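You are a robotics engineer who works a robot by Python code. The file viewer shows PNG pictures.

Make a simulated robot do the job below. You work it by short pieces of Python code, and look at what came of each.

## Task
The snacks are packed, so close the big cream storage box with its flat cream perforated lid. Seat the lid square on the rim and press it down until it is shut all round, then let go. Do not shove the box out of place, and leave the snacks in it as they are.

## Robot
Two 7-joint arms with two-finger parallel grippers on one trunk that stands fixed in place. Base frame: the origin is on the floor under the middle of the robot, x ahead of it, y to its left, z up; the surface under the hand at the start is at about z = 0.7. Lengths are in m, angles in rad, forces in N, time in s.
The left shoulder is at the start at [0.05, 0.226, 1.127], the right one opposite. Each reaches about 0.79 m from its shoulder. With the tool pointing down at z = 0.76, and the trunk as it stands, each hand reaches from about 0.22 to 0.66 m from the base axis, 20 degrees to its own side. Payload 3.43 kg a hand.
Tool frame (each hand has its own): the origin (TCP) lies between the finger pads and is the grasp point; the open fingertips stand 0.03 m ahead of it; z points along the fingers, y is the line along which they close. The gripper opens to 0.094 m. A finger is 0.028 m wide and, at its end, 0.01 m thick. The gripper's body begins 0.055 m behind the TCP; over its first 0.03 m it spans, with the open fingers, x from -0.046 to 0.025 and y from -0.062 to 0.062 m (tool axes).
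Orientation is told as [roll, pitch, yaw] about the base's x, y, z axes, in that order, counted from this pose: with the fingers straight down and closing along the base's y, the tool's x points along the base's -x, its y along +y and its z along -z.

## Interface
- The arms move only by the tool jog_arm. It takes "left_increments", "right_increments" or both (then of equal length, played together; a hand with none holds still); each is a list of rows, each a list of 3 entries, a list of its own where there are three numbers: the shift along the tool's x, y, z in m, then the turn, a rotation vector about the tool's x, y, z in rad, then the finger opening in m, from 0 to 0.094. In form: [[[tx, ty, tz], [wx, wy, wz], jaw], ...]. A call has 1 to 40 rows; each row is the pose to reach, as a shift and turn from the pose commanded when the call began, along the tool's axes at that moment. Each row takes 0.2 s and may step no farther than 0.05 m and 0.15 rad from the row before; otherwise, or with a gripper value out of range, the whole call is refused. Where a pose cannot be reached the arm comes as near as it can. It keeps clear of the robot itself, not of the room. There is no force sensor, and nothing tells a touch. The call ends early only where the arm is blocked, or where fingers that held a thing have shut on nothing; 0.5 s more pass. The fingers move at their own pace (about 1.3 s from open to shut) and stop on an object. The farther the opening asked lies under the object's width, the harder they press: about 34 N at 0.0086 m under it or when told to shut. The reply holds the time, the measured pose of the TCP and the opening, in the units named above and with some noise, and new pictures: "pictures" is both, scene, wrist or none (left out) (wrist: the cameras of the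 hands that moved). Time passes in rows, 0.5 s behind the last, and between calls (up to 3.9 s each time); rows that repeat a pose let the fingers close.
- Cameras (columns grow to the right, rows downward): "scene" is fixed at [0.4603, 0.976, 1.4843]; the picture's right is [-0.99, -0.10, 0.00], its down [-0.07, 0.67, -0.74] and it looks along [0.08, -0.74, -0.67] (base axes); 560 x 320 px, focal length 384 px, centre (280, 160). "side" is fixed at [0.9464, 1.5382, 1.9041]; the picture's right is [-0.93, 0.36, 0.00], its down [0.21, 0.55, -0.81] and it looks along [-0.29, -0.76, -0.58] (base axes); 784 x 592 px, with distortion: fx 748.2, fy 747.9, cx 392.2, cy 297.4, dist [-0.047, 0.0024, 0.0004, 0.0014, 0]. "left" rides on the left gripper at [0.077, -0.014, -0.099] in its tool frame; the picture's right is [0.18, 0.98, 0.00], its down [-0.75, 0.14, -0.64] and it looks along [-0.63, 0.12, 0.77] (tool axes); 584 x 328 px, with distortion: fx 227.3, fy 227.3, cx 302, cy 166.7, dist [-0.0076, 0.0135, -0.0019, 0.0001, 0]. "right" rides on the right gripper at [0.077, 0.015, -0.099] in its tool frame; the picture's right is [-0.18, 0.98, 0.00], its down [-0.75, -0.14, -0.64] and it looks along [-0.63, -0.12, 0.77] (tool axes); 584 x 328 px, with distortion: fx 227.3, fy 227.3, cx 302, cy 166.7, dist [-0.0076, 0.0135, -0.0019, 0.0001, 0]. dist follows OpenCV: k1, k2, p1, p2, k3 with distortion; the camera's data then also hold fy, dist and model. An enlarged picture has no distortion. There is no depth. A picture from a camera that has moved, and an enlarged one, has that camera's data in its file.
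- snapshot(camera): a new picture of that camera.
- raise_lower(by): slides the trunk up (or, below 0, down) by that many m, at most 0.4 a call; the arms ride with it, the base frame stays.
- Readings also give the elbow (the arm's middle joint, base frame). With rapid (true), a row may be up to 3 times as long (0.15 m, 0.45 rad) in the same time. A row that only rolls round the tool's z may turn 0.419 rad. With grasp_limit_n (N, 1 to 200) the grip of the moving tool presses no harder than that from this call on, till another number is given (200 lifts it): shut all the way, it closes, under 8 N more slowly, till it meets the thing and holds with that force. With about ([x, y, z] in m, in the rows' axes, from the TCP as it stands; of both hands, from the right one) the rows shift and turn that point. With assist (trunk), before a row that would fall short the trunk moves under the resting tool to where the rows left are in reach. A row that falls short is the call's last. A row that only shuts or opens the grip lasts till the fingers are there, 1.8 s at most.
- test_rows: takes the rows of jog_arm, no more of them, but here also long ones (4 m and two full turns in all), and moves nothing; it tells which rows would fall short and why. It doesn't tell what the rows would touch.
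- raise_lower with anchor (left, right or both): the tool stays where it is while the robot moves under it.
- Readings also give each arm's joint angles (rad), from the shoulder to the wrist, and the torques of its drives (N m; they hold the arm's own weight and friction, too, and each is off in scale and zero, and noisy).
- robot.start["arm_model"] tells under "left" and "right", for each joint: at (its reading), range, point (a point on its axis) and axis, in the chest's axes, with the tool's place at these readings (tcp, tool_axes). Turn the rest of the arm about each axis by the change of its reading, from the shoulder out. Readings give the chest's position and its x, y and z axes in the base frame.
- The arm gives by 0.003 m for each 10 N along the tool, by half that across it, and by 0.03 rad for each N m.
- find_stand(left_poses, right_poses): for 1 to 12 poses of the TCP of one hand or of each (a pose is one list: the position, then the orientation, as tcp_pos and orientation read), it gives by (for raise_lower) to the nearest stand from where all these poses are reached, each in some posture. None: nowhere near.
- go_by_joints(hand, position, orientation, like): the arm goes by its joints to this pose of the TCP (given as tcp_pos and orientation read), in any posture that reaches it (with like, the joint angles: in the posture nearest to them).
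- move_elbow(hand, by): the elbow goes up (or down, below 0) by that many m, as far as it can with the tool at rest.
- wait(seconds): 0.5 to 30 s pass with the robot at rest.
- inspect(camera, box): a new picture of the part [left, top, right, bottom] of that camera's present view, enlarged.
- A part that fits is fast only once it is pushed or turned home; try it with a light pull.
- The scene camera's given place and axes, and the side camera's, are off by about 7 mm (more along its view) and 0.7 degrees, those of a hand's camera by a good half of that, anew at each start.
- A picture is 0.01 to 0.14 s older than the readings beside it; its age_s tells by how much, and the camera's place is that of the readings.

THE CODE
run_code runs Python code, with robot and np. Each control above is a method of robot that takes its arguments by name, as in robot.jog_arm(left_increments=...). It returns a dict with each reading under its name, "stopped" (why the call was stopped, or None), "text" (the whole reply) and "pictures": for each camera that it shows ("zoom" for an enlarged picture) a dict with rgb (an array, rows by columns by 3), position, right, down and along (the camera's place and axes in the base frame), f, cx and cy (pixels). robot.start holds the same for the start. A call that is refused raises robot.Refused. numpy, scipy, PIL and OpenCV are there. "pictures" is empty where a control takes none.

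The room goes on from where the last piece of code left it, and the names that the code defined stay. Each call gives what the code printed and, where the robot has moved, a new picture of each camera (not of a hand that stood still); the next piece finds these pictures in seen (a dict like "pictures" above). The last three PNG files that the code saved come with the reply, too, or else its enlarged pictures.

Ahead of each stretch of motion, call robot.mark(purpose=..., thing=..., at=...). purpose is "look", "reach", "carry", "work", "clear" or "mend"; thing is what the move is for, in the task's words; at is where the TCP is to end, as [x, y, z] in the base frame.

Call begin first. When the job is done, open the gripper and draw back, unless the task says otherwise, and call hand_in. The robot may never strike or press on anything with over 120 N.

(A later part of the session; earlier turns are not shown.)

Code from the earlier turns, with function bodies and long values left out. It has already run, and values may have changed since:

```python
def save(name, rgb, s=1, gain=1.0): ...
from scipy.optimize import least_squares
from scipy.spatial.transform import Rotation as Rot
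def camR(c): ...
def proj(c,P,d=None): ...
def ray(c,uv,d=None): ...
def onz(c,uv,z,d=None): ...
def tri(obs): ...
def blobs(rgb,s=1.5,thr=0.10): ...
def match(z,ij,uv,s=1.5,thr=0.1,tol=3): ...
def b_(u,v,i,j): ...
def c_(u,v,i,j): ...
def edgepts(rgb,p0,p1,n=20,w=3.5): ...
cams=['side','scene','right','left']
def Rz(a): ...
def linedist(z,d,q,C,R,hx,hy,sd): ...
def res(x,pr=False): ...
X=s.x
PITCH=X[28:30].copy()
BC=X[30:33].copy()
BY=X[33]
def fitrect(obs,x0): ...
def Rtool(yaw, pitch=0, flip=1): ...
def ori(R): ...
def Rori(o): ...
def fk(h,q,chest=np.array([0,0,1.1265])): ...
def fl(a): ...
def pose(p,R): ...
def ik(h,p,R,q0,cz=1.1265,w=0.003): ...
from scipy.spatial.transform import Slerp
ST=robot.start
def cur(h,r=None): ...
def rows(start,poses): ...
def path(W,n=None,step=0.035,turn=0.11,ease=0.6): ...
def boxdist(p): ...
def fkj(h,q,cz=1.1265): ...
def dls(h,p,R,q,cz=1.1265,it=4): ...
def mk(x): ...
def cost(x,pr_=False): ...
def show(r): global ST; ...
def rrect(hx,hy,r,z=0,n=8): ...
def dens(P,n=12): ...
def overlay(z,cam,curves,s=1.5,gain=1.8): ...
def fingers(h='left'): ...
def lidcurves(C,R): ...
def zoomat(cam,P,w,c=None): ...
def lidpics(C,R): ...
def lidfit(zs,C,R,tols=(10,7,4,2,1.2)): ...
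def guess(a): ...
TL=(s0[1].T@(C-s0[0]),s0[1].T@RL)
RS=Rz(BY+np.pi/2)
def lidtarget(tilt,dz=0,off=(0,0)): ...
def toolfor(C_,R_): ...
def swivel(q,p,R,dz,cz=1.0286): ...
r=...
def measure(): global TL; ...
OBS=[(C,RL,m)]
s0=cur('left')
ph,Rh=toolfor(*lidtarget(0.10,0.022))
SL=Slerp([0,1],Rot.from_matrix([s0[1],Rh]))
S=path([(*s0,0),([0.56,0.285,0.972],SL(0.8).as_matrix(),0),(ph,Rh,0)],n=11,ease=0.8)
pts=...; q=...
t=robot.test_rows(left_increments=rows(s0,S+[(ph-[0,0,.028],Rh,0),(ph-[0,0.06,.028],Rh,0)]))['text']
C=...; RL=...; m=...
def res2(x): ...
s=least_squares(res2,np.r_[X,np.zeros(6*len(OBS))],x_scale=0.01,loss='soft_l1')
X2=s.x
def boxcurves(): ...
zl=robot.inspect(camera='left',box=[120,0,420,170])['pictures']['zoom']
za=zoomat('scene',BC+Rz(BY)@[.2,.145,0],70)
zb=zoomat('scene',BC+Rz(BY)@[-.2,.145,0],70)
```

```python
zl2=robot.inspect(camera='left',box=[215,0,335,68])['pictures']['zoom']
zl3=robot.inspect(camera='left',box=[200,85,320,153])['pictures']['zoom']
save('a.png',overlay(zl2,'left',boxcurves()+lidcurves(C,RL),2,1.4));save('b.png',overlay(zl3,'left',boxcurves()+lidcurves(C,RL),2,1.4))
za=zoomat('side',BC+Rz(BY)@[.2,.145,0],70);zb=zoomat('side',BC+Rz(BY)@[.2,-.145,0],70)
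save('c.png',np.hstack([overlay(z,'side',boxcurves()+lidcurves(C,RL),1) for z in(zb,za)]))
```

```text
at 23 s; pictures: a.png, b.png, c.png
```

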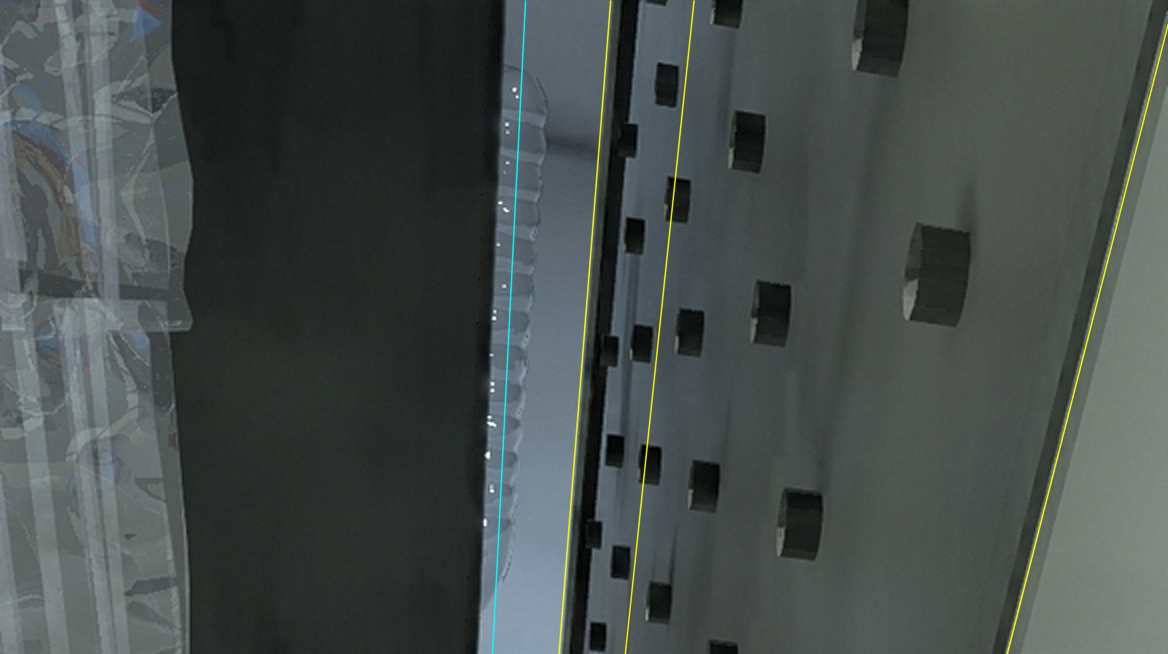

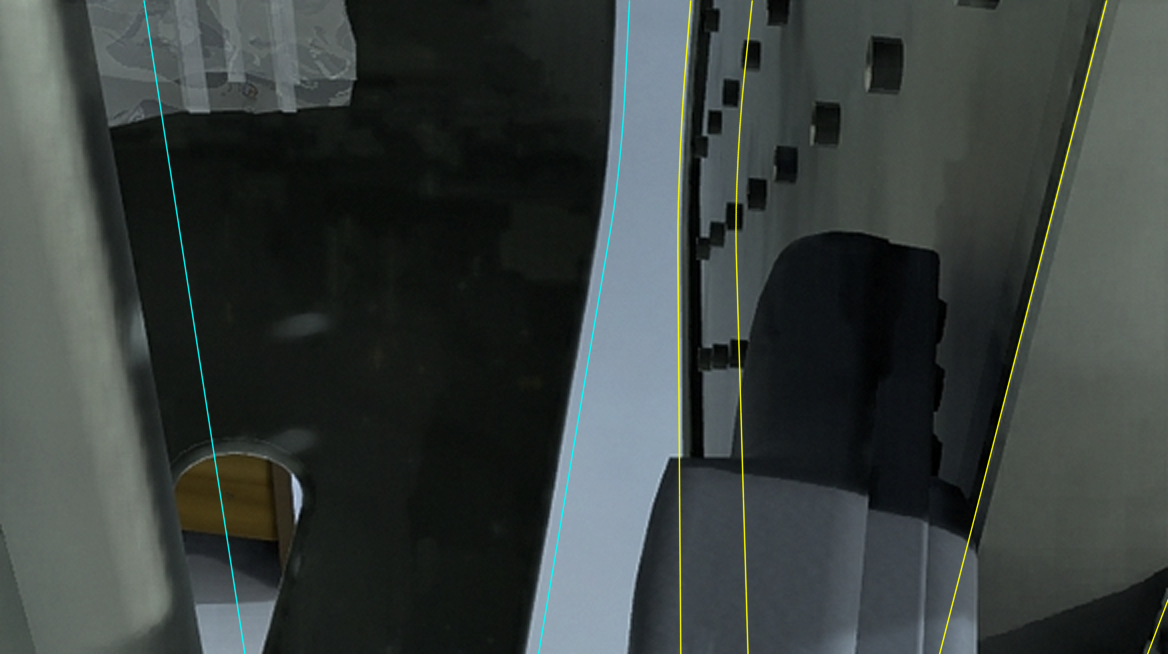

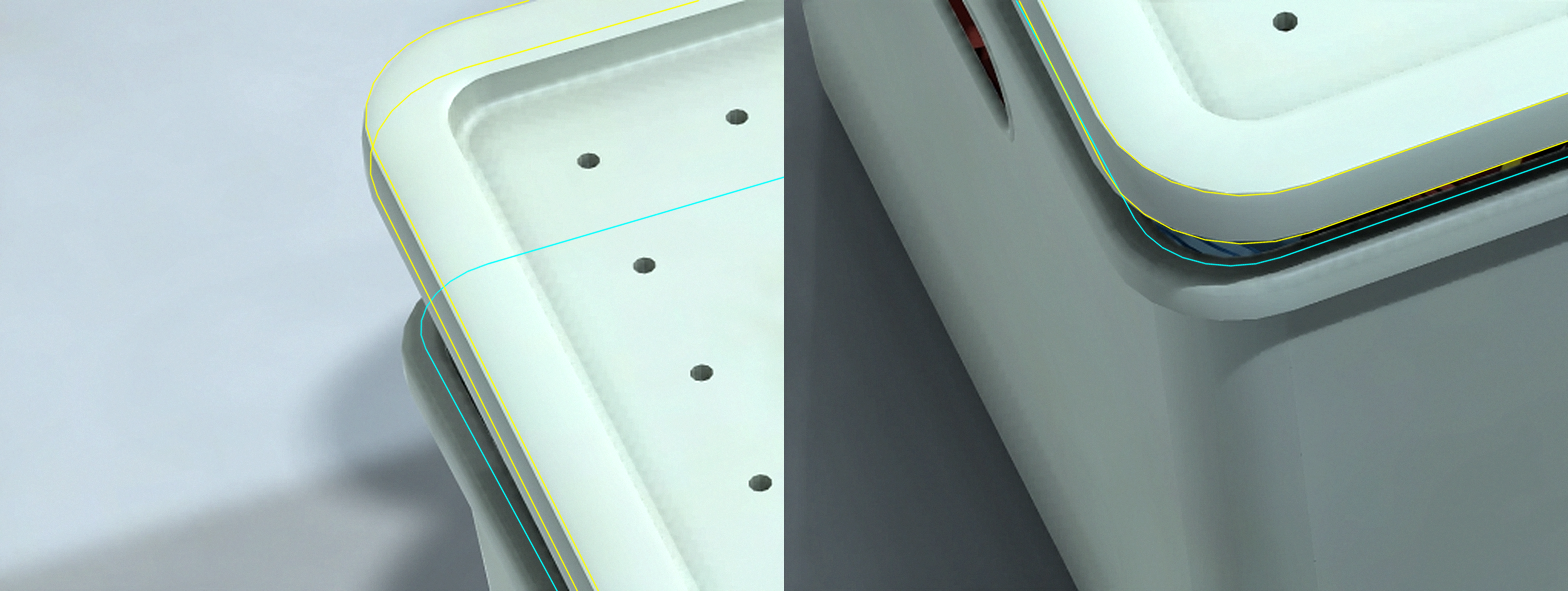

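```python
CS=np.array([0.5511,0.4728,0.8978]); RS=Rz(BY-0.001+np.pi/2)
s0=cur('left')
pt,Rt=toolfor(*lidtarget(0.092,0.0,(0.0004,0)))
print(pt,pt-s0[0],Rot.from_matrix(Rt@s0[1].T).as_rotvec())
S=path([(*s0,0),(np.r_[pt[:2],s0[0][2]-0.011],Rt,0),(pt,Rt,0)],n=8,ease=0.5)
show(robot.jog_arm(left_increments=rows(s0,S)))
C,RL,zs,m=measure(); print(lidtarget(0.092,0.0,(0.0004,0))[0])
def boxcurves(): return [(np.array([0.5510,0.4728,0.902])+rrect(X[34],X[35],.018,0)@Rz(BY).T,(0,255,255))]
zl=robot.inspect(camera='left',box=[170,0,420,140])['pictures']['zoom']
save('c.png',overlay(zl,'left',[],2,2.2))
za=zoomat('scene',BC+Rz(BY)@[.2,.145,0],70);zb=zoomat('scene',BC+Rz(BY)@[-.2,.145,0],70)
save('b.png',np.hstack([overlay(z,'scene',[],1.3,1.5) for z in(za,zb)]))
save('a.png',overlay(zs[0],'side',[],1.3,1.5))
```

```text
[0.5582 0.3166 0.9254] [ 0.0009 -0.0002 -0.0267] [ 0.0063 -0.002  -0.0051]
stopped: None
clock: 24.6
left_tcp_pos: [0.5582, 0.3165, 0.9254]
left_orientation: [1.613, 0.006, -0.165]
left_opening: 0.0157
left_joint angles: [0.707, -0.094, -0.201, 1.302, -1.576, -1.621, -0.45]
left_joint torques: [20.33, -0.84, -1.19, 4.33, -1.32, 0.69, -0.02]
left_elbow: [0.2625, 0.1942, 0.8093]
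right_tcp_pos: [0.3291, -0.4604, 0.9631]
right_orientation: [0.002, -0.007, -0.797]
right_opening: 0.0939
right_joint angles: [1.934, 1.578, -1.515, 1.881, 1.7, -1.963, 1.127]
right_joint torques: [4.48, -4.09, 5.54, 0.97, -0.15, 0.34, -0.18]
right_elbow: [0.0666, -0.5304, 1.0368]
left joints allow a turn about the tool's z of: [2.443, -3.316]
trunk travel left (down, up): [-0.055, 0.212]
chest position: [0.0014, -0.0017, 1.028]
chest axes: [[1.0, 0.0, -0.0002], [0.0, 1.0, -0.0002], [0.0002, 0.0002, 1.0]]
lid [0.5523 0.4729 0.9122] [-0.0016  0.0907 -0.0032] [117, 117] 0.27090919151555437
slip [-0.0006  0.0011 -0.0003] [ 0.0033 -0.0021  0.0013]
[0.551  0.4734 0.9112]
at 25 s; pictures: scene, left, side, c.png, b.png, a.png
```

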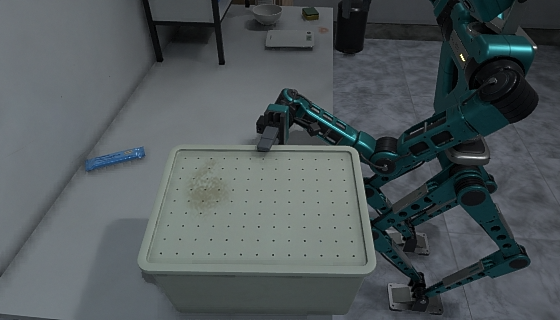

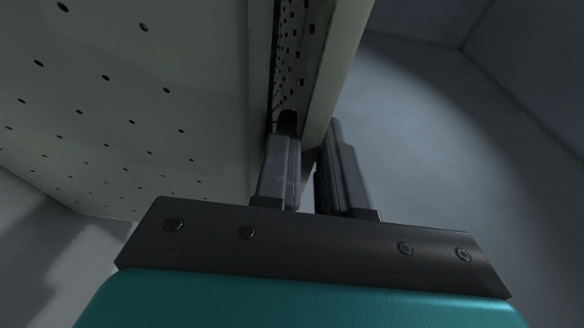

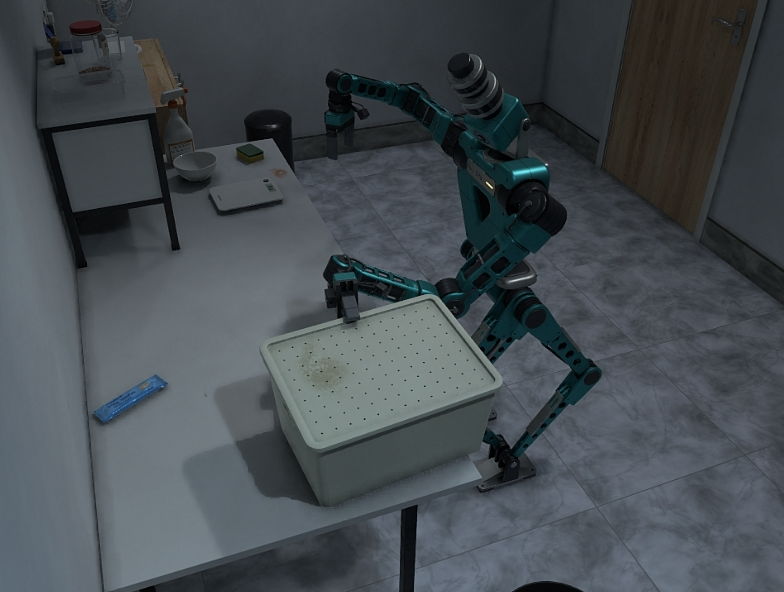

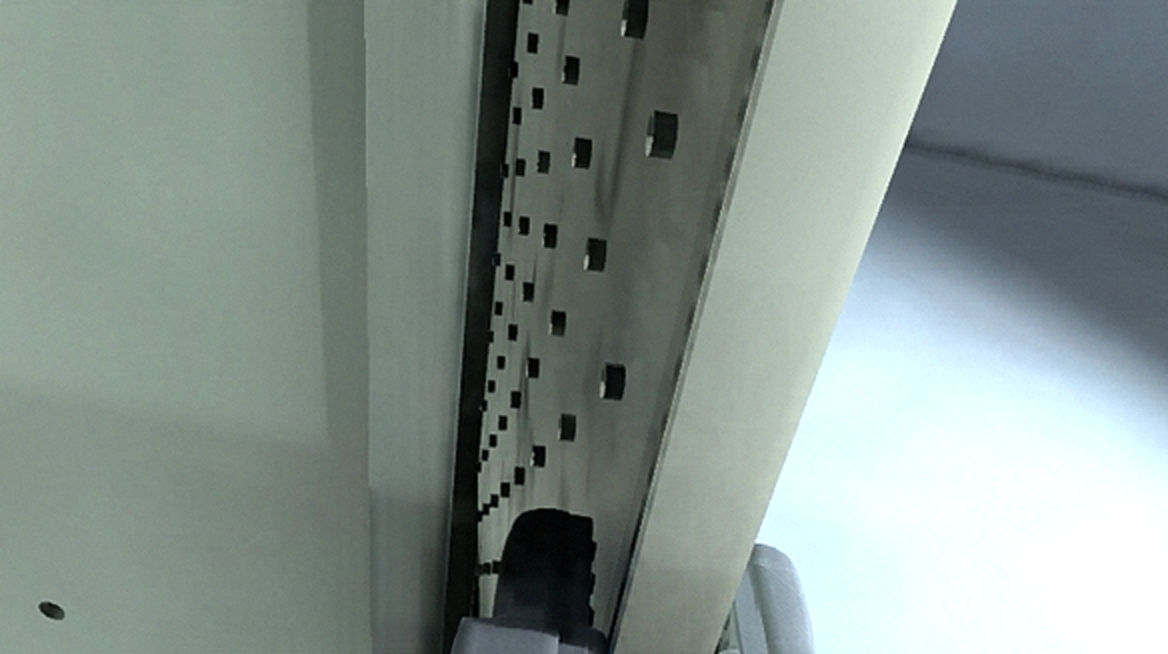

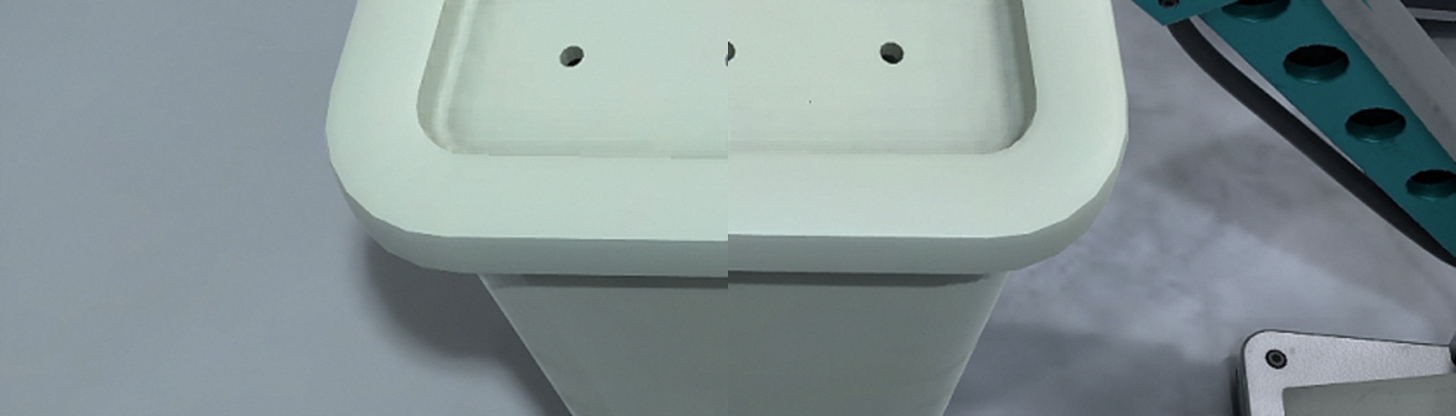

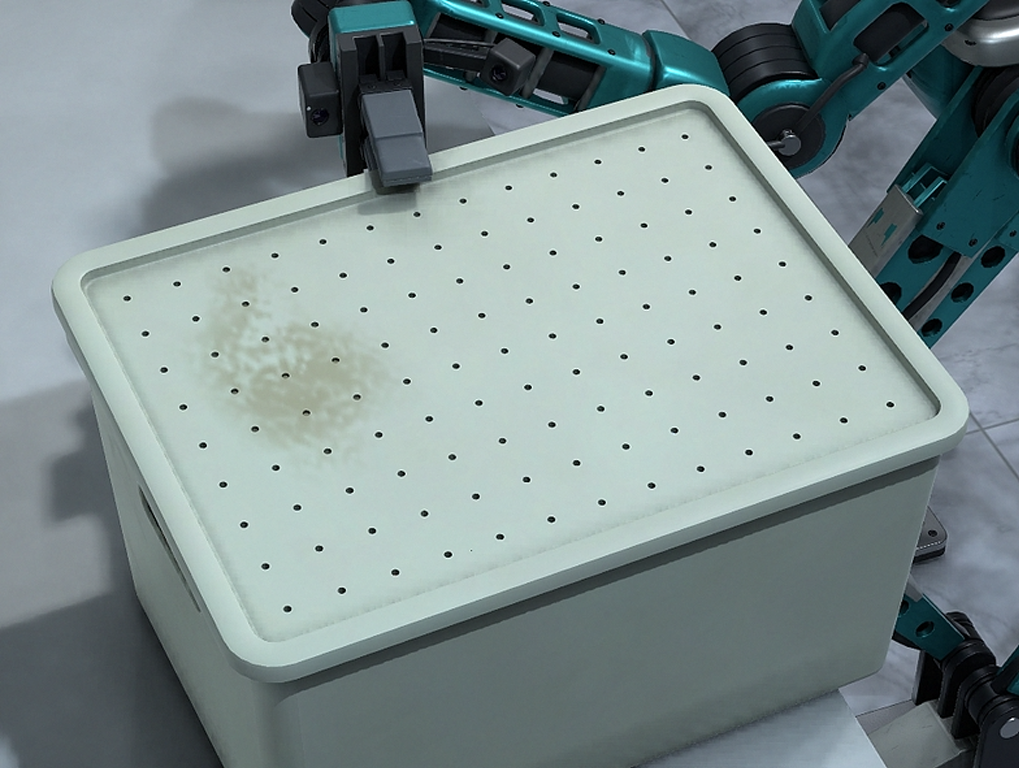

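```python
s0=cur('left'); back=-RS[:,0]; p,R=s0
end=p+back*0.05+[0,0,0.002]
robot.mark(purpose='clear',thing='flat cream perforated lid',at=fl(end))
S=[(p+[0,0,0.001],R,.024),(p+[0,0,0.002],R,.024),(p+[0,0,0.002],R,.024)]
r=robot.jog_arm(left_increments=rows(s0,S[:2])); print(r['stopped'],r['left_opening'],r['left_tcp_pos'])
if r['left_opening']>0.021:
    S=[(p+back*d,R,.024) for d in(0.002,0.006,0.011,0.017,0.023,0.029,0.036,0.044,0.05)]
    r=robot.jog_arm(left_increments=rows(s0,S))
show(r)
def measure2(C0=None,R0_=None):
    C,RL=(CS,RS) if C0 is None else (C0,R0_); zs=lidpics(C,RL); C,RL,n,e,m=lidfit(zs,C,RL,(16,10,6,3,2,1.2))
    print('lid',C,'off',RS.T@(C-CS),Rot.from_matrix(RS.T@RL).as_euler('xyz'),[len(a[1]) for a in m],e)
    print('corner tops',(C+np.array([[sx*.145,sy*.2,.0067] for sx in(-1,1) for sy in(-1,1)])@RL.T))
    return C,RL,zs,m
C,RL,zs,m=measure2()
zl=robot.inspect(camera='left',box=[150,0,450,170])['pictures']['zoom']
save('c.png',overlay(zl,'left',[],2,2.2));save('a.png',overlay(zs[0],'side',[],1.3,1.5))
```

```text
None 0.0233 [0.5599, 0.317, 0.9261]
stopped: None
clock: 27.9
left_tcp_pos: [0.5646, 0.2667, 0.928]
left_orientation: [1.622, 0.01, -0.165]
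left_opening: 0.0237
left_joint angles: [0.756, -0.178, -0.251, 1.194, -1.63, -1.698, -0.414]
left_joint torques: [19.0, -1.55, -0.98, 3.86, -0.77, 0.27, 0.04]
left_elbow: [0.2664, 0.1658, 0.8234]
right_tcp_pos: [0.3291, -0.4605, 0.963]
right_orientation: [0.002, -0.007, -0.797]
right_opening: 0.0939
right_joint angles: [1.934, 1.578, -1.515, 1.881, 1.7, -1.963, 1.127]
right_joint torques: [4.82, -4.1, 4.58, 1.28, -0.15, 0.33, -0.25]
right_elbow: [0.0666, -0.5304, 1.0368]
left joints allow a turn about the tool's z of: [2.618, -3.316]
trunk travel left (down, up): [-0.055, 0.212]
chest position: [0.0013, -0.0018, 1.028]
chest axes: [[1.0, 0.0, 0.0], [0.0, 1.0, 0.0001], [0.0, -0.0001, 1.0]]
lid [0.551  0.4731 0.8992] off [0.0003 0.0001 0.0014] [0.0001 0.0011 0.0041] [117, 117] 0.2574428696146754
corner tops [[0.7634 0.3469 0.9061]
 [0.3651 0.3104 0.9061]
 [0.7369 0.6357 0.9057]
 [0.3386 0.5992 0.9058]]
at 28 s; pictures: scene, left, side, c.png, a.png
```

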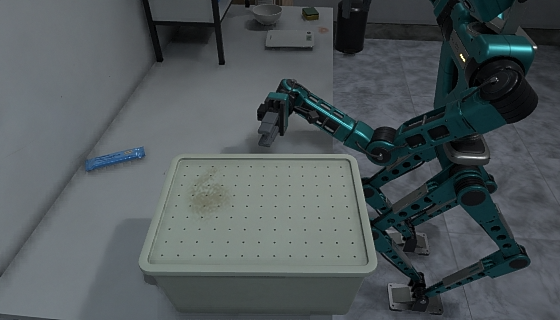

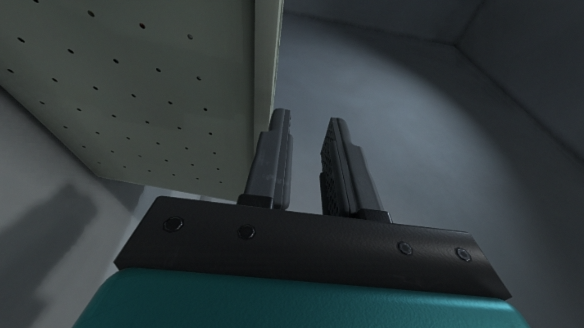

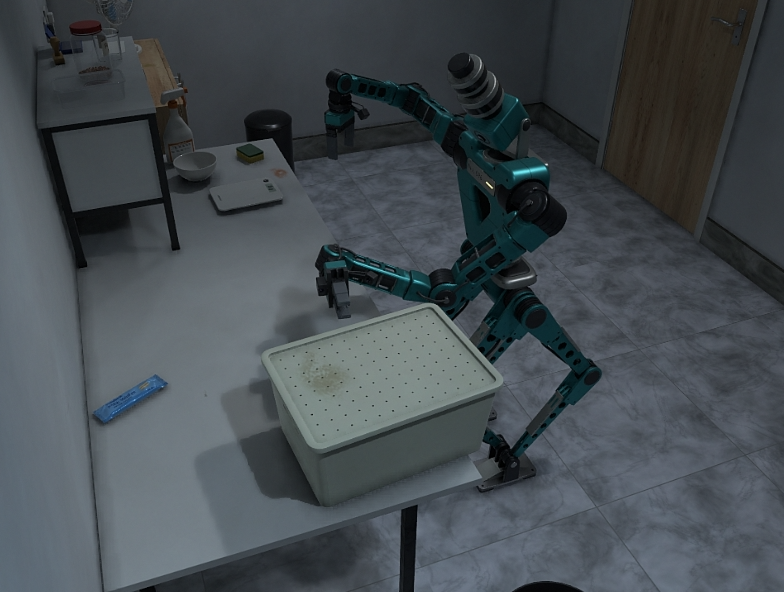

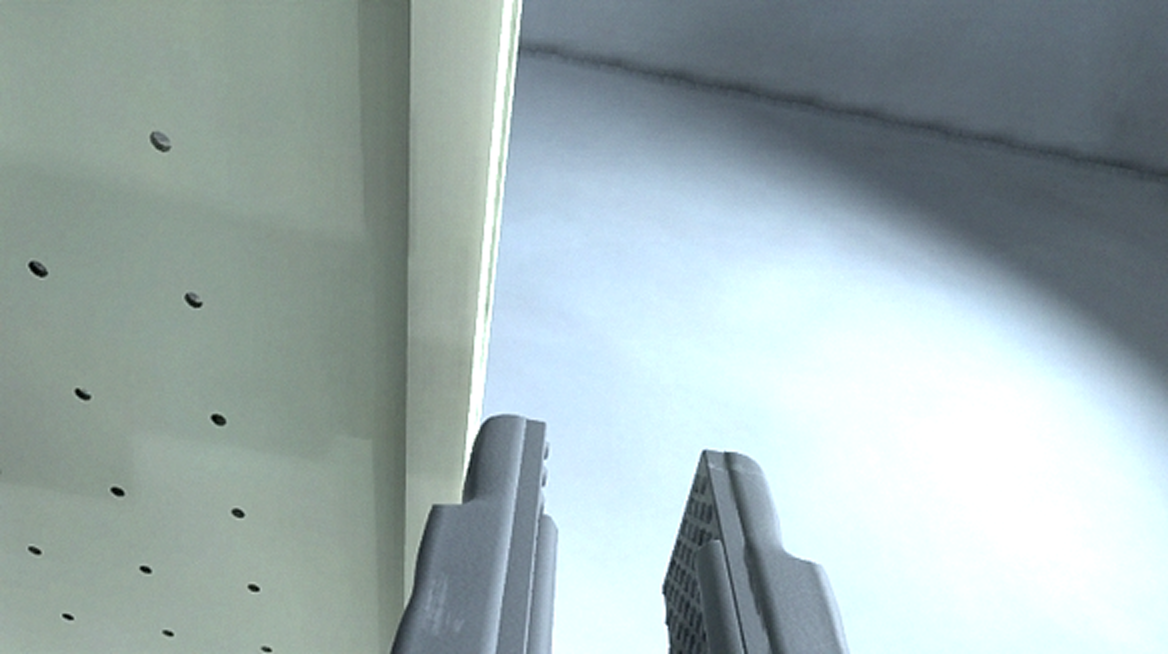

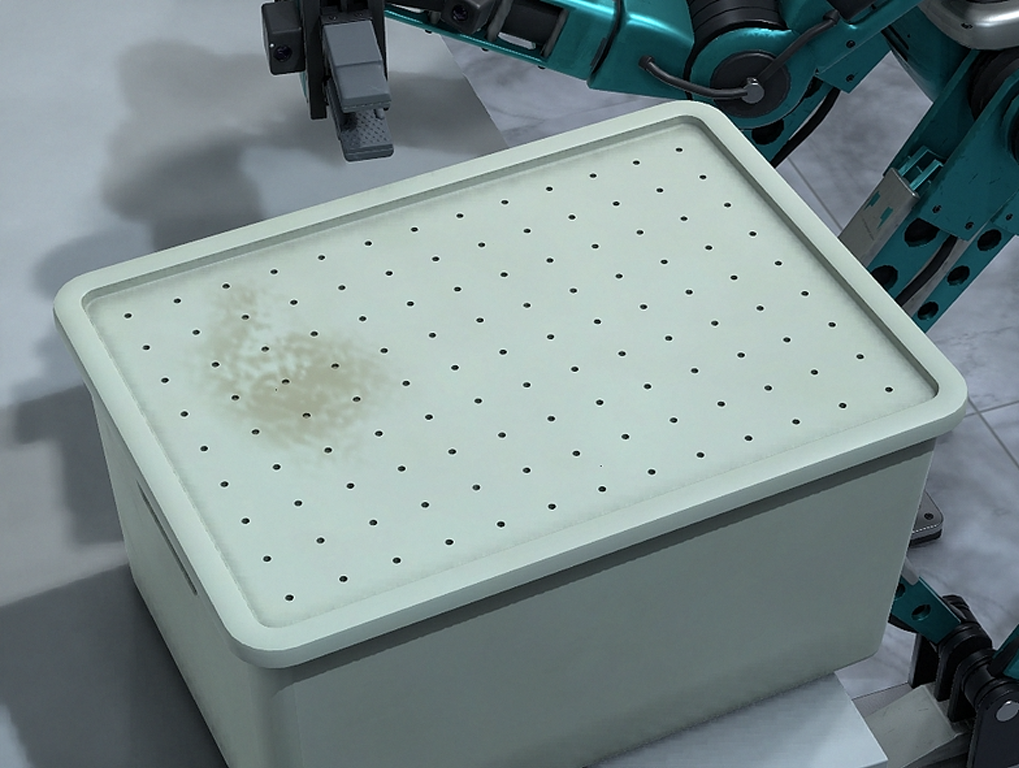

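```python
C1,RL1=C.copy(),RL.copy()
REF={}
for nm,cam,P in [('a','side',BC+Rz(BY)@[.2,.145,0]),('b','side',BC+Rz(BY)@[-.2,.145,0]),('c','side',BC+Rz(BY)@[.2,-.145,0]),('d','side',[0.718,0.608,0.72])]:
    REF[nm]=(cam,P,zoomat(cam,P,80))
Rpr=Rtool(0.85,1.25)
tip=np.array([0,-0.007,0.029])
PC=np.array([C[0],C[1]-0.003,0.8975])-Rpr@tip
robot.mark(purpose='reach',thing='flat cream perforated lid',at=fl(PC))
show(robot.raise_lower(by=0.14))
s0=cur('left'); SL=Slerp([0,1],Rot.from_matrix([s0[1],Rpr]))
S=path([(*s0,.024),([0.555,0.38,1.04],SL(0.55).as_matrix(),0.0),(PC+[0,0,0.05],Rpr,0),(PC+[0,0,0.012],Rpr,0)],n=18,ease=0.7)
q=np.array(ST['left_joint angles']);cz=ST['chest position'][2]
for p,R,j in S:
    q,e,pts=dls('left',p,R,q,cz); print(p.round(3),q.round(2),pts[3].round(2),round(min(boxdist(a) for a in np.linspace(pts[3],pts[5],8)),3))
print(robot.test_rows(left_increments=rows(s0,S+[(PC-[0,0,0.02],Rpr,0)]))['text'])
```

```text
stopped: None
clock: 30.2
left_tcp_pos: [0.5653, 0.2665, 1.0661]
left_orientation: [1.621, 0.011, -0.165]
left_opening: 0.0237
left_joint angles: [0.754, -0.18, -0.248, 1.194, -1.632, -1.695, -0.414]
left_joint torques: [18.71, -1.43, -1.09, 4.13, -0.82, 0.34, -0.02]
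left_elbow: [0.2674, 0.1666, 0.9636]
right_tcp_pos: [0.3298, -0.4606, 1.0999]
right_orientation: [0.002, -0.007, -0.797]
right_opening: 0.0939
right_joint angles: [1.911, 1.578, -1.496, 1.881, 1.7, -1.962, 1.127]
right_joint torques: [4.99, -4.43, 4.94, 0.84, 0.06, 0.33, -0.22]
right_elbow: [0.0651, -0.5324, 1.1778]
trunk travel left (down, up): [-0.195, 0.072]
chest position: [0.0013, 0.0005, 1.1664]
chest axes: [[1.0, 0.0, 0.0], [0.0, 1.0, 0.0], [0.0, 0.0, 1.0]]
[0.565 0.272 1.066] [ 0.75 -0.18 -0.23  1.23 -1.61 -1.68 -0.44] [0.27 0.17 0.96] 0.176
[0.564 0.28  1.066] [ 0.74 -0.18 -0.21  1.27 -1.57 -1.66 -0.49] [0.27 0.17 0.96] 0.175
[0.563 0.29  1.065] [ 0.73 -0.18 -0.18  1.33 -1.52 -1.64 -0.55] [0.26 0.17 0.96] 0.173
[0.562 0.302 1.063] [ 0.72 -0.18 -0.13  1.39 -1.45 -1.61 -0.62] [0.26 0.17 0.96] 0.172
[0.56  0.316 1.06 ] [ 0.72 -0.18 -0.08  1.45 -1.38 -1.6  -0.7 ] [0.26 0.17 0.95] 0.17
[0.559 0.33  1.056] [ 0.72 -0.18 -0.02  1.51 -1.29 -1.59 -0.8 ] [0.26 0.17 0.96] 0.167
[0.558 0.346 1.052] [ 0.74 -0.17  0.05  1.55 -1.2  -1.59 -0.89] [0.27 0.17 0.96] 0.164
[0.556 0.362 1.046] [ 0.76 -0.17  0.12  1.58 -1.11 -1.6  -0.99] [0.27 0.18 0.96] 0.16
[0.555 0.379 1.041] [ 0.79 -0.15  0.2   1.59 -1.02 -1.63 -1.09] [0.28 0.18 0.97] 0.155
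[0.554 0.397 1.034] [ 0.83 -0.13  0.28  1.58 -0.93 -1.66 -1.18] [0.29 0.19 0.98] 0.149
[0.552 0.417 1.027] [ 0.87 -0.09  0.37  1.55 -0.84 -1.7  -1.27] [0.29 0.21 0.98] 0.142
[0.551 0.437 1.017] [ 0.91 -0.05  0.44  1.51 -0.76 -1.73 -1.34] [0.3  0.22 0.99] 0.137
[0.55  0.452 1.007] [ 0.94 -0.01  0.51  1.45 -0.7  -1.76 -1.4 ] [0.31 0.23 1.  ] 0.133
[0.55  0.463 0.995] [ 0.97  0.03  0.56  1.38 -0.65 -1.78 -1.44] [0.31 0.25 1.01] 0.131
[0.549 0.468 0.983] [ 0.99  0.05  0.6   1.32 -0.62 -1.8  -1.47] [0.31 0.25 1.01] 0.13
[0.549 0.468 0.97 ] [ 0.98  0.06  0.62  1.3  -0.6  -1.8  -1.47] [0.31 0.26 1.01] 0.128
[0.549 0.468 0.952] [ 0.95  0.05  0.64  1.29 -0.59 -1.76 -1.47] [0.31 0.25 1.  ] 0.123
[0.549 0.468 0.939] [ 0.93  0.05  0.64  1.29 -0.58 -1.74 -1.46] [0.3  0.25 1.  ] 0.118
every row is in reach
at 30 s; pictures: scene, right, left, side, 262_zoom.png, 263_zoom.png, 264_zoom.png
```

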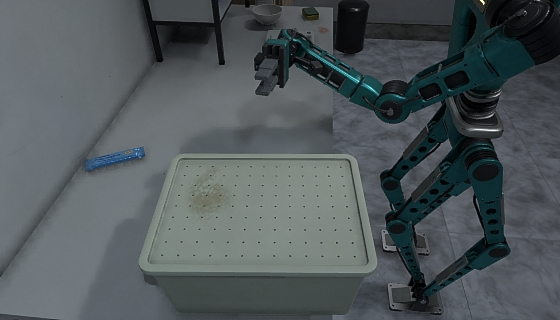

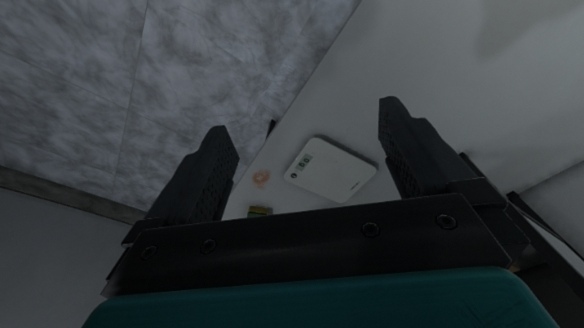

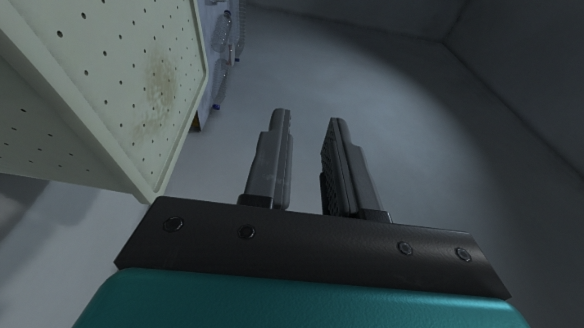

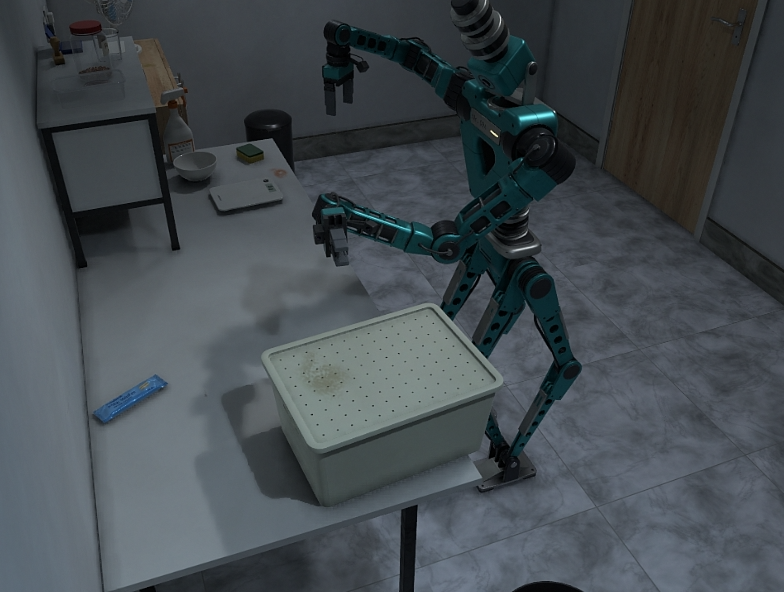

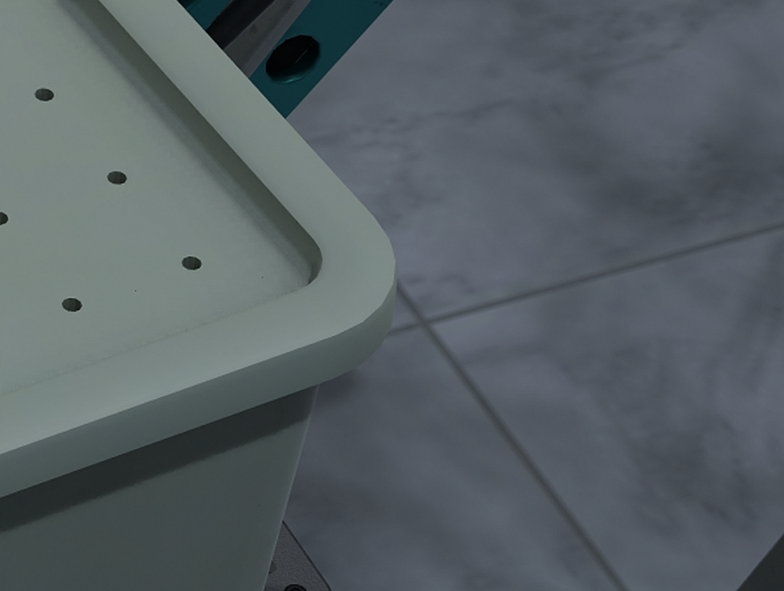

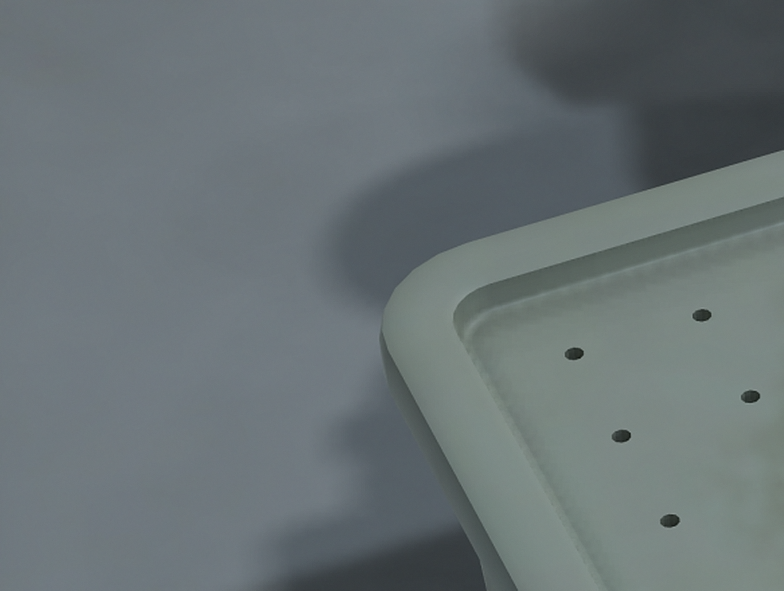

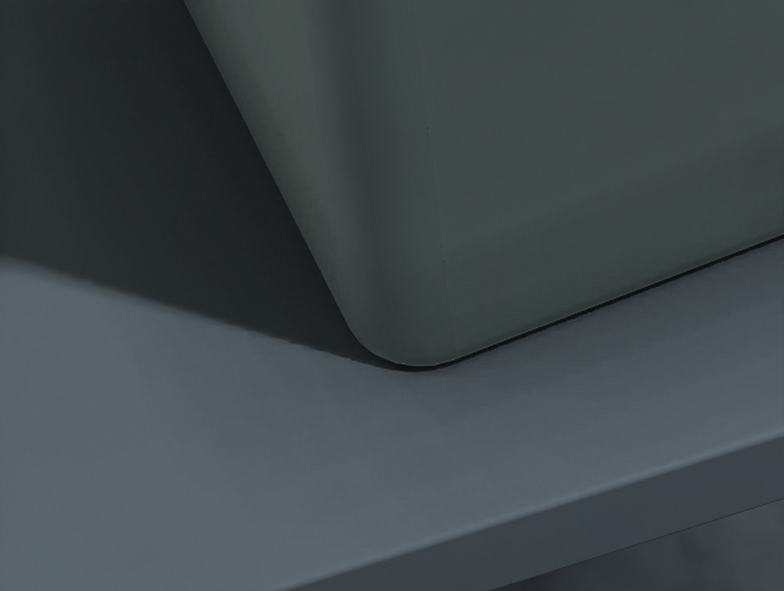

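```python
S=path([(*s0,.024),([0.555,0.38,1.04],SL(0.55).as_matrix(),0.0),(PC+[0,0,0.05],Rpr,0),(PC+[0,0,0.012],Rpr,0)],n=19,ease=0.7)
r=robot.jog_arm(left_increments=rows(s0,S)); show(r)
tau0=np.array(r['left_joint torques']); s0=cur('left')
def force(r,tau0):
    J=fkj('left',np.array(r['left_joint angles']))[3][:3]
    return np.linalg.lstsq(J.T,np.array(r['left_joint torques'])-tau0,rcond=None)[0]
def give(R,F): return R@(np.array([.00015,.00015,.0003])*(R.T@[0,0,-F]))
if r['stopped'] is None:
    robot.mark(purpose='work',thing='flat cream perforated lid',at=fl(PC))
    pc=np.r_[s0[0][:2],PC[2]]; R=s0[1]
    S=[(pc+[0,0,0.006],R,0),(pc+[0,0,0.002],R,0)]+[(pc+give(R,F),R,0) for F in(4,12,20,28,28)]
    r=robot.jog_arm(left_increments=rows(s0,S)); show(r); CMD=S[-1][0]
    print('cmd',CMD,'lag',np.array(r['left_tcp_pos'])-CMD,'F',force(r,tau0))
    C,RL,zs,m=measure2(C1,RL1)
```

```text
stopped: None
clock: 34.3
left_tcp_pos: [0.5473, 0.4683, 0.9395]
left_orientation: [0.317, -0.008, -0.718]
left_opening: 0.0001
left_joint angles: [0.92, 0.061, 0.632, 1.293, -0.555, -1.749, -1.452]
left_joint torques: [18.58, 2.1, -2.75, 3.83, 0.05, 0.19, 0.02]
left_elbow: [0.3002, 0.2557, 0.9983]
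right_tcp_pos: [0.33, -0.4602, 1.1011]
right_orientation: [0.002, -0.007, -0.797]
right_opening: 0.0939
right_joint angles: [1.913, 1.576, -1.494, 1.881, 1.7, -1.965, 1.127]
right_joint torques: [4.59, -3.85, 4.97, 0.9, -0.06, 0.41, -0.24]
right_elbow: [0.0679, -0.529, 1.174]
left joints allow a turn about the tool's z of: [2.269, -4.712]
trunk travel left (down, up): [-0.195, 0.072]
chest position: [0.0013, 0.0005, 1.1664]
chest axes: [[1.0, 0.0, 0.0], [0.0, 1.0, 0.0], [0.0, 0.0, 1.0]]
stopped: None
clock: 35.8
left_tcp_pos: [0.5479, 0.4671, 0.9281]
left_orientation: [0.322, -0.006, -0.717]
left_opening: 0.0001
left_joint angles: [0.901, 0.058, 0.634, 1.278, -0.548, -1.716, -1.438]
left_joint torques: [12.47, 2.08, -1.34, 0.78, 0.15, 0.28, 0.04]
left_elbow: [0.2973, 0.2564, 0.9898]
right_tcp_pos: [0.3266, -0.4615, 1.0998]
right_orientation: [0.005, -0.007, -0.797]
right_opening: 0.0939
right_joint angles: [1.911, 1.576, -1.494, 1.881, 1.7, -1.963, 1.127]
right_joint torques: [4.75, -3.46, 4.6, 1.57, -0.1, 0.27, -0.1]
right_elbow: [0.0679, -0.529, 1.174]
left joints allow a turn about the tool's z of: [2.269, -4.712]
trunk travel left (down, up): [-0.195, 0.072]
chest position: [0.0003, -0.001, 1.1679]
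chest axes: [[1.0, 0.0, 0.0015], [0.0, 1.0, 0.0012], [-0.0015, -0.0012, 1.0]]
cmd [0.5481 0.4692 0.9192] lag [-0.0002 -0.0021  0.0089] F [  2.5441   4.0268 -12.6604]
lid [0.5515 0.4734 0.899 ] off [ 0.0005 -0.0005  0.0012] [-0.0001  0.0012  0.0037] [107, 106] 0.2876906686349219
corner tops [[0.7639 0.3472 0.9059]
 [0.3655 0.3108 0.9059]
 [0.7375 0.636  0.9056]
 [0.3392 0.5996 0.9055]]
at 36 s; pictures: scene, left, side, 270_zoom.png, 271_zoom.png
```

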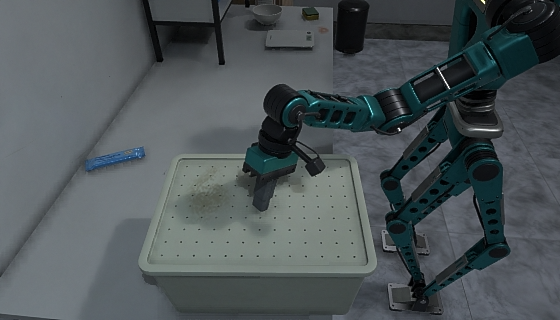

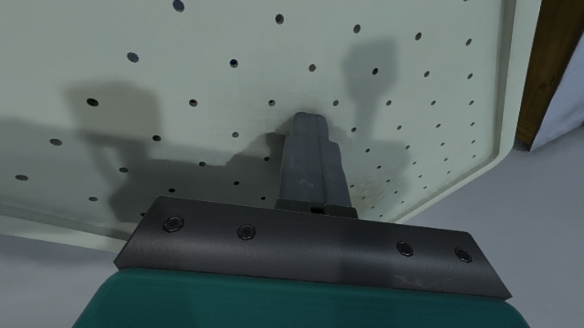

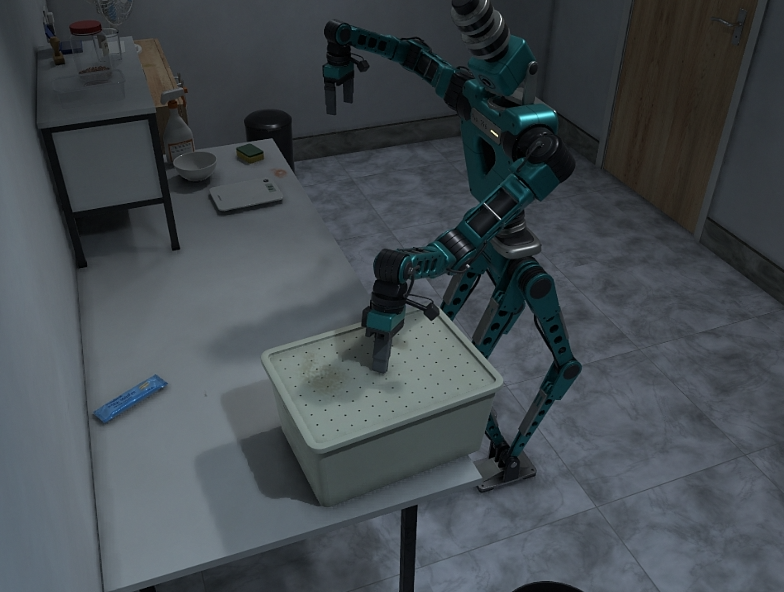

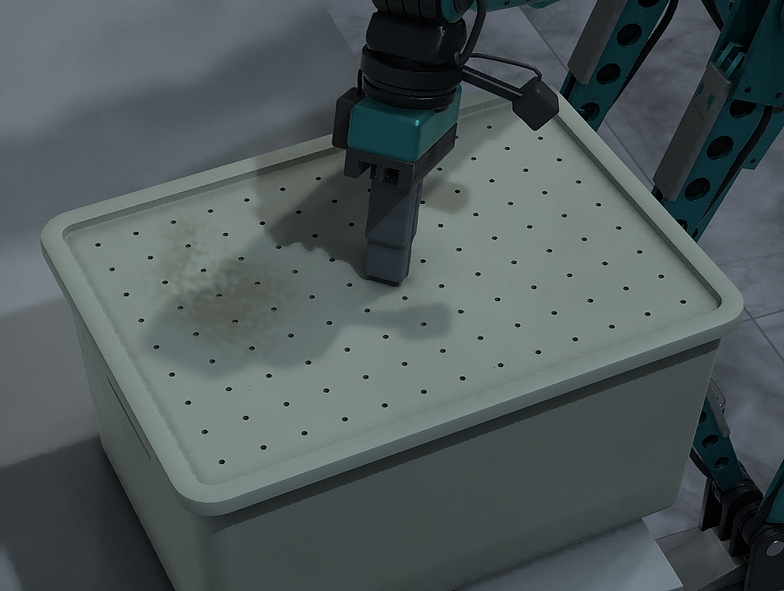

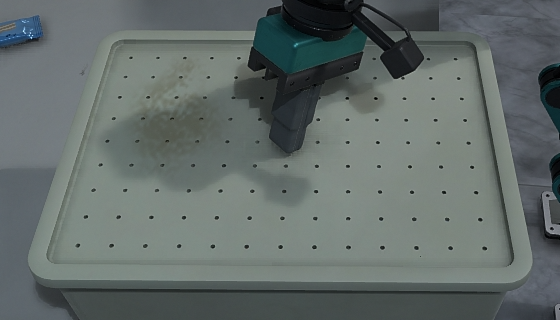

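```python
s0=(CMD,R)
S=[(CMD+give(R,F),R,0) for F in(9,18,27,35,35,35)]
r=robot.jog_arm(left_increments=rows(s0,S)); show(r); CMD=S[-1][0]
print('cmd',CMD,'lag',np.array(r['left_tcp_pos'])-CMD,'F',force(r,tau0))
C,RL,zs,m=measure2(C1,RL1)
```

```text
stopped: None
clock: 37.1
left_tcp_pos: [0.547, 0.4673, 0.927]
left_orientation: [0.326, -0.005, -0.719]
left_opening: 0.0001
left_joint angles: [0.895, 0.059, 0.634, 1.272, -0.545, -1.707, -1.433]
left_joint torques: [5.53, 1.14, 0.0, -1.52, 0.3, 0.6, 0.07]
left_elbow: [0.2948, 0.254, 0.9908]
right_tcp_pos: [0.3273, -0.4628, 1.1008]
right_orientation: [0.006, -0.004, -0.797]
right_opening: 0.0939
right_joint angles: [1.911, 1.578, -1.494, 1.881, 1.7, -1.963, 1.127]
right_joint torques: [4.71, -3.83, 5.07, 1.18, -0.08, 0.33, -0.18]
right_elbow: [0.0679, -0.529, 1.174]
left joints allow a turn about the tool's z of: [2.269, -4.712]
trunk travel left (down, up): [-0.195, 0.072]
chest position: [-0.0027, -0.0026, 1.1678]
chest axes: [[1.0, 0.0, 0.003], [0.0, 1.0, 0.0026], [-0.003, -0.0026, 1.0]]
cmd [0.5492 0.4704 0.9092] lag [-0.0022 -0.0031  0.0178] F [  3.5582   6.4805 -25.2509]
lid [0.5513 0.473  0.8981] off [ 0.0002 -0.0002  0.0003] [-0.0002  0.0012  0.0038] [108, 106] 0.28774864126242017
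corner tops [[0.7636 0.3468 0.905 ]
 [0.3653 0.3104 0.9049]
 [0.7372 0.6356 0.9046]
 [0.3389 0.5992 0.9045]]
at 37 s; pictures: scene, side, 274_zoom.png, 275_zoom.png
```

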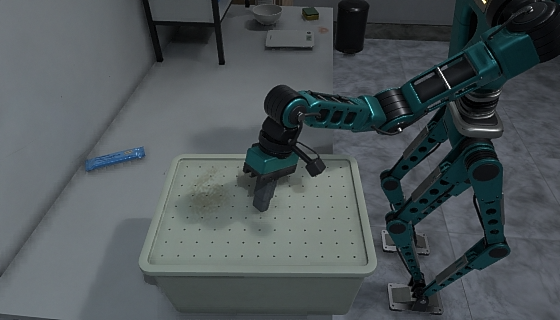

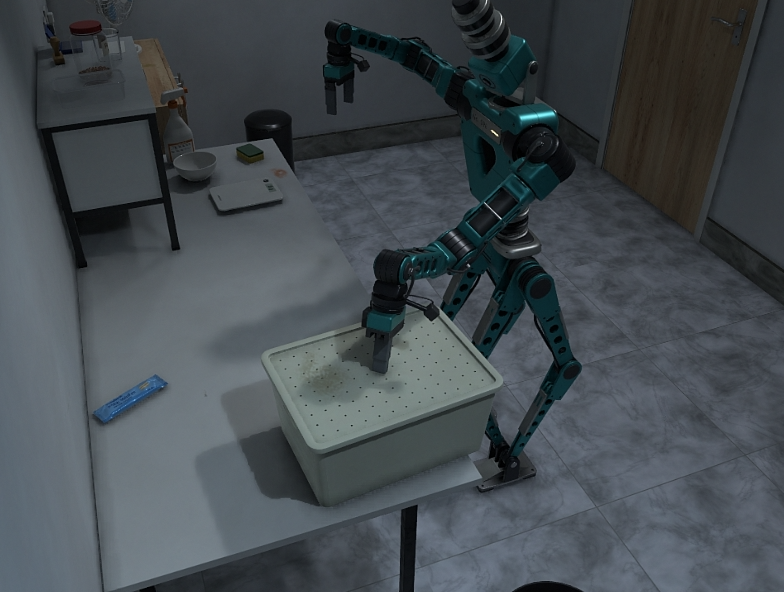

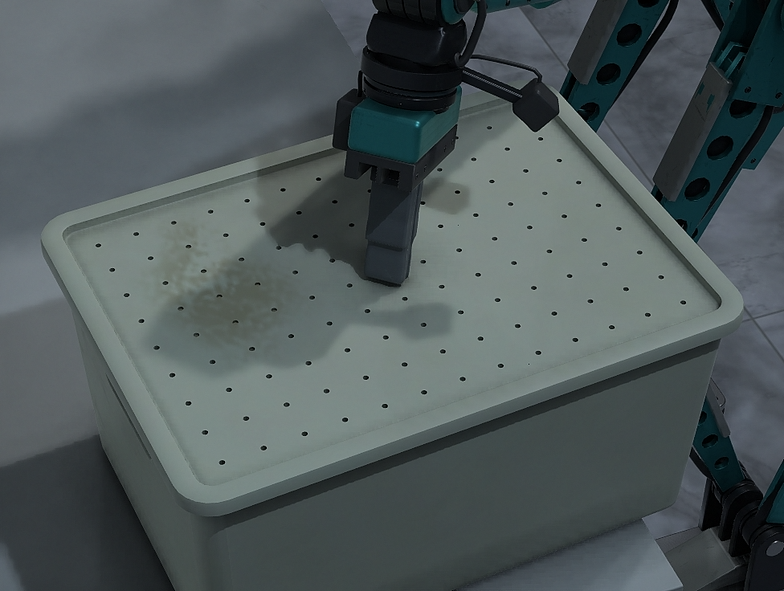

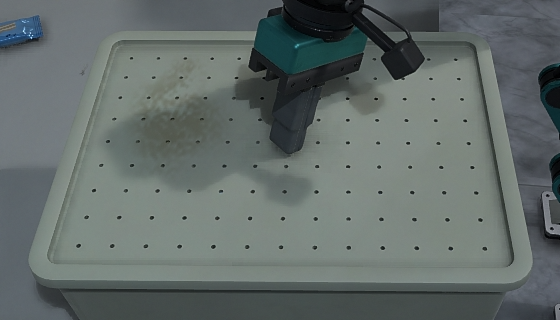

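```python
s0=(CMD,R)
S=[(CMD+give(R,F),R,0) for F in(9,18,26,26,26)]
r=robot.jog_arm(left_increments=rows(s0,S)); show(r); CMD=S[-1][0]
print('cmd',CMD,'lag',np.array(r['left_tcp_pos'])-CMD,'F',force(r,tau0))
C,RL,zs,m=measure2(C1,RL1)
def boxshift():
    cam,P,z0=REF['d']; z=zoomat(cam,P,80)
    for a,b in[((500,343),(760,247)),((220,68),(335,295))]:
        print('box edge px',edgepts(z['rgb'],a,b,w=7)[1]-edgepts(z0['rgb'],a,b,w=7)[1])
boxshift()
```

```text
stopped: None
clock: 38.2
left_tcp_pos: [0.547, 0.4673, 0.9269]
left_orientation: [0.329, -0.008, -0.715]
left_opening: 0.0001
left_joint angles: [0.894, 0.061, 0.634, 1.267, -0.543, -1.7, -1.429]
left_joint torques: [-0.35, 0.66, 1.13, -3.72, 0.39, 0.83, 0.06]
left_elbow: [0.2941, 0.2561, 0.9908]
right_tcp_pos: [0.3261, -0.463, 1.1005]
right_orientation: [0.008, -0.004, -0.797]
right_opening: 0.0939
right_joint angles: [1.911, 1.578, -1.494, 1.881, 1.7, -1.963, 1.127]
right_joint torques: [4.75, -3.76, 5.01, 1.56, -0.07, 0.38, -0.26]
right_elbow: [0.0652, -0.5277, 1.1764]
left joints allow a turn about the tool's z of: [2.269, -4.712]
trunk travel left (down, up): [-0.195, 0.072]
chest position: [-0.0033, -0.0039, 1.1681]
chest axes: [[1.0, 0.0, 0.0043], [0.0, 1.0, 0.0037], [-0.0043, -0.0037, 1.0]]
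cmd [0.55   0.4712 0.9018] lag [-0.003  -0.0039  0.0251] F [  4.8638   9.2315 -36.243 ]
lid [0.5513 0.4731 0.8981] off [ 0.0003 -0.0003  0.0003] [-0.0001  0.0014  0.0038] [108, 107] 0.2963481602571481
corner tops [[0.7637 0.3469 0.905 ]
 [0.3654 0.3105 0.905 ]
 [0.7373 0.6357 0.9046]
 [0.339  0.5993 0.9046]]
box edge px [ 0.5741 -0.0234]
box edge px [ 0.7814 -0.0096]
at 38 s; pictures: scene, side, 278_zoom.png, 279_zoom.png, 280_zoom.png
```

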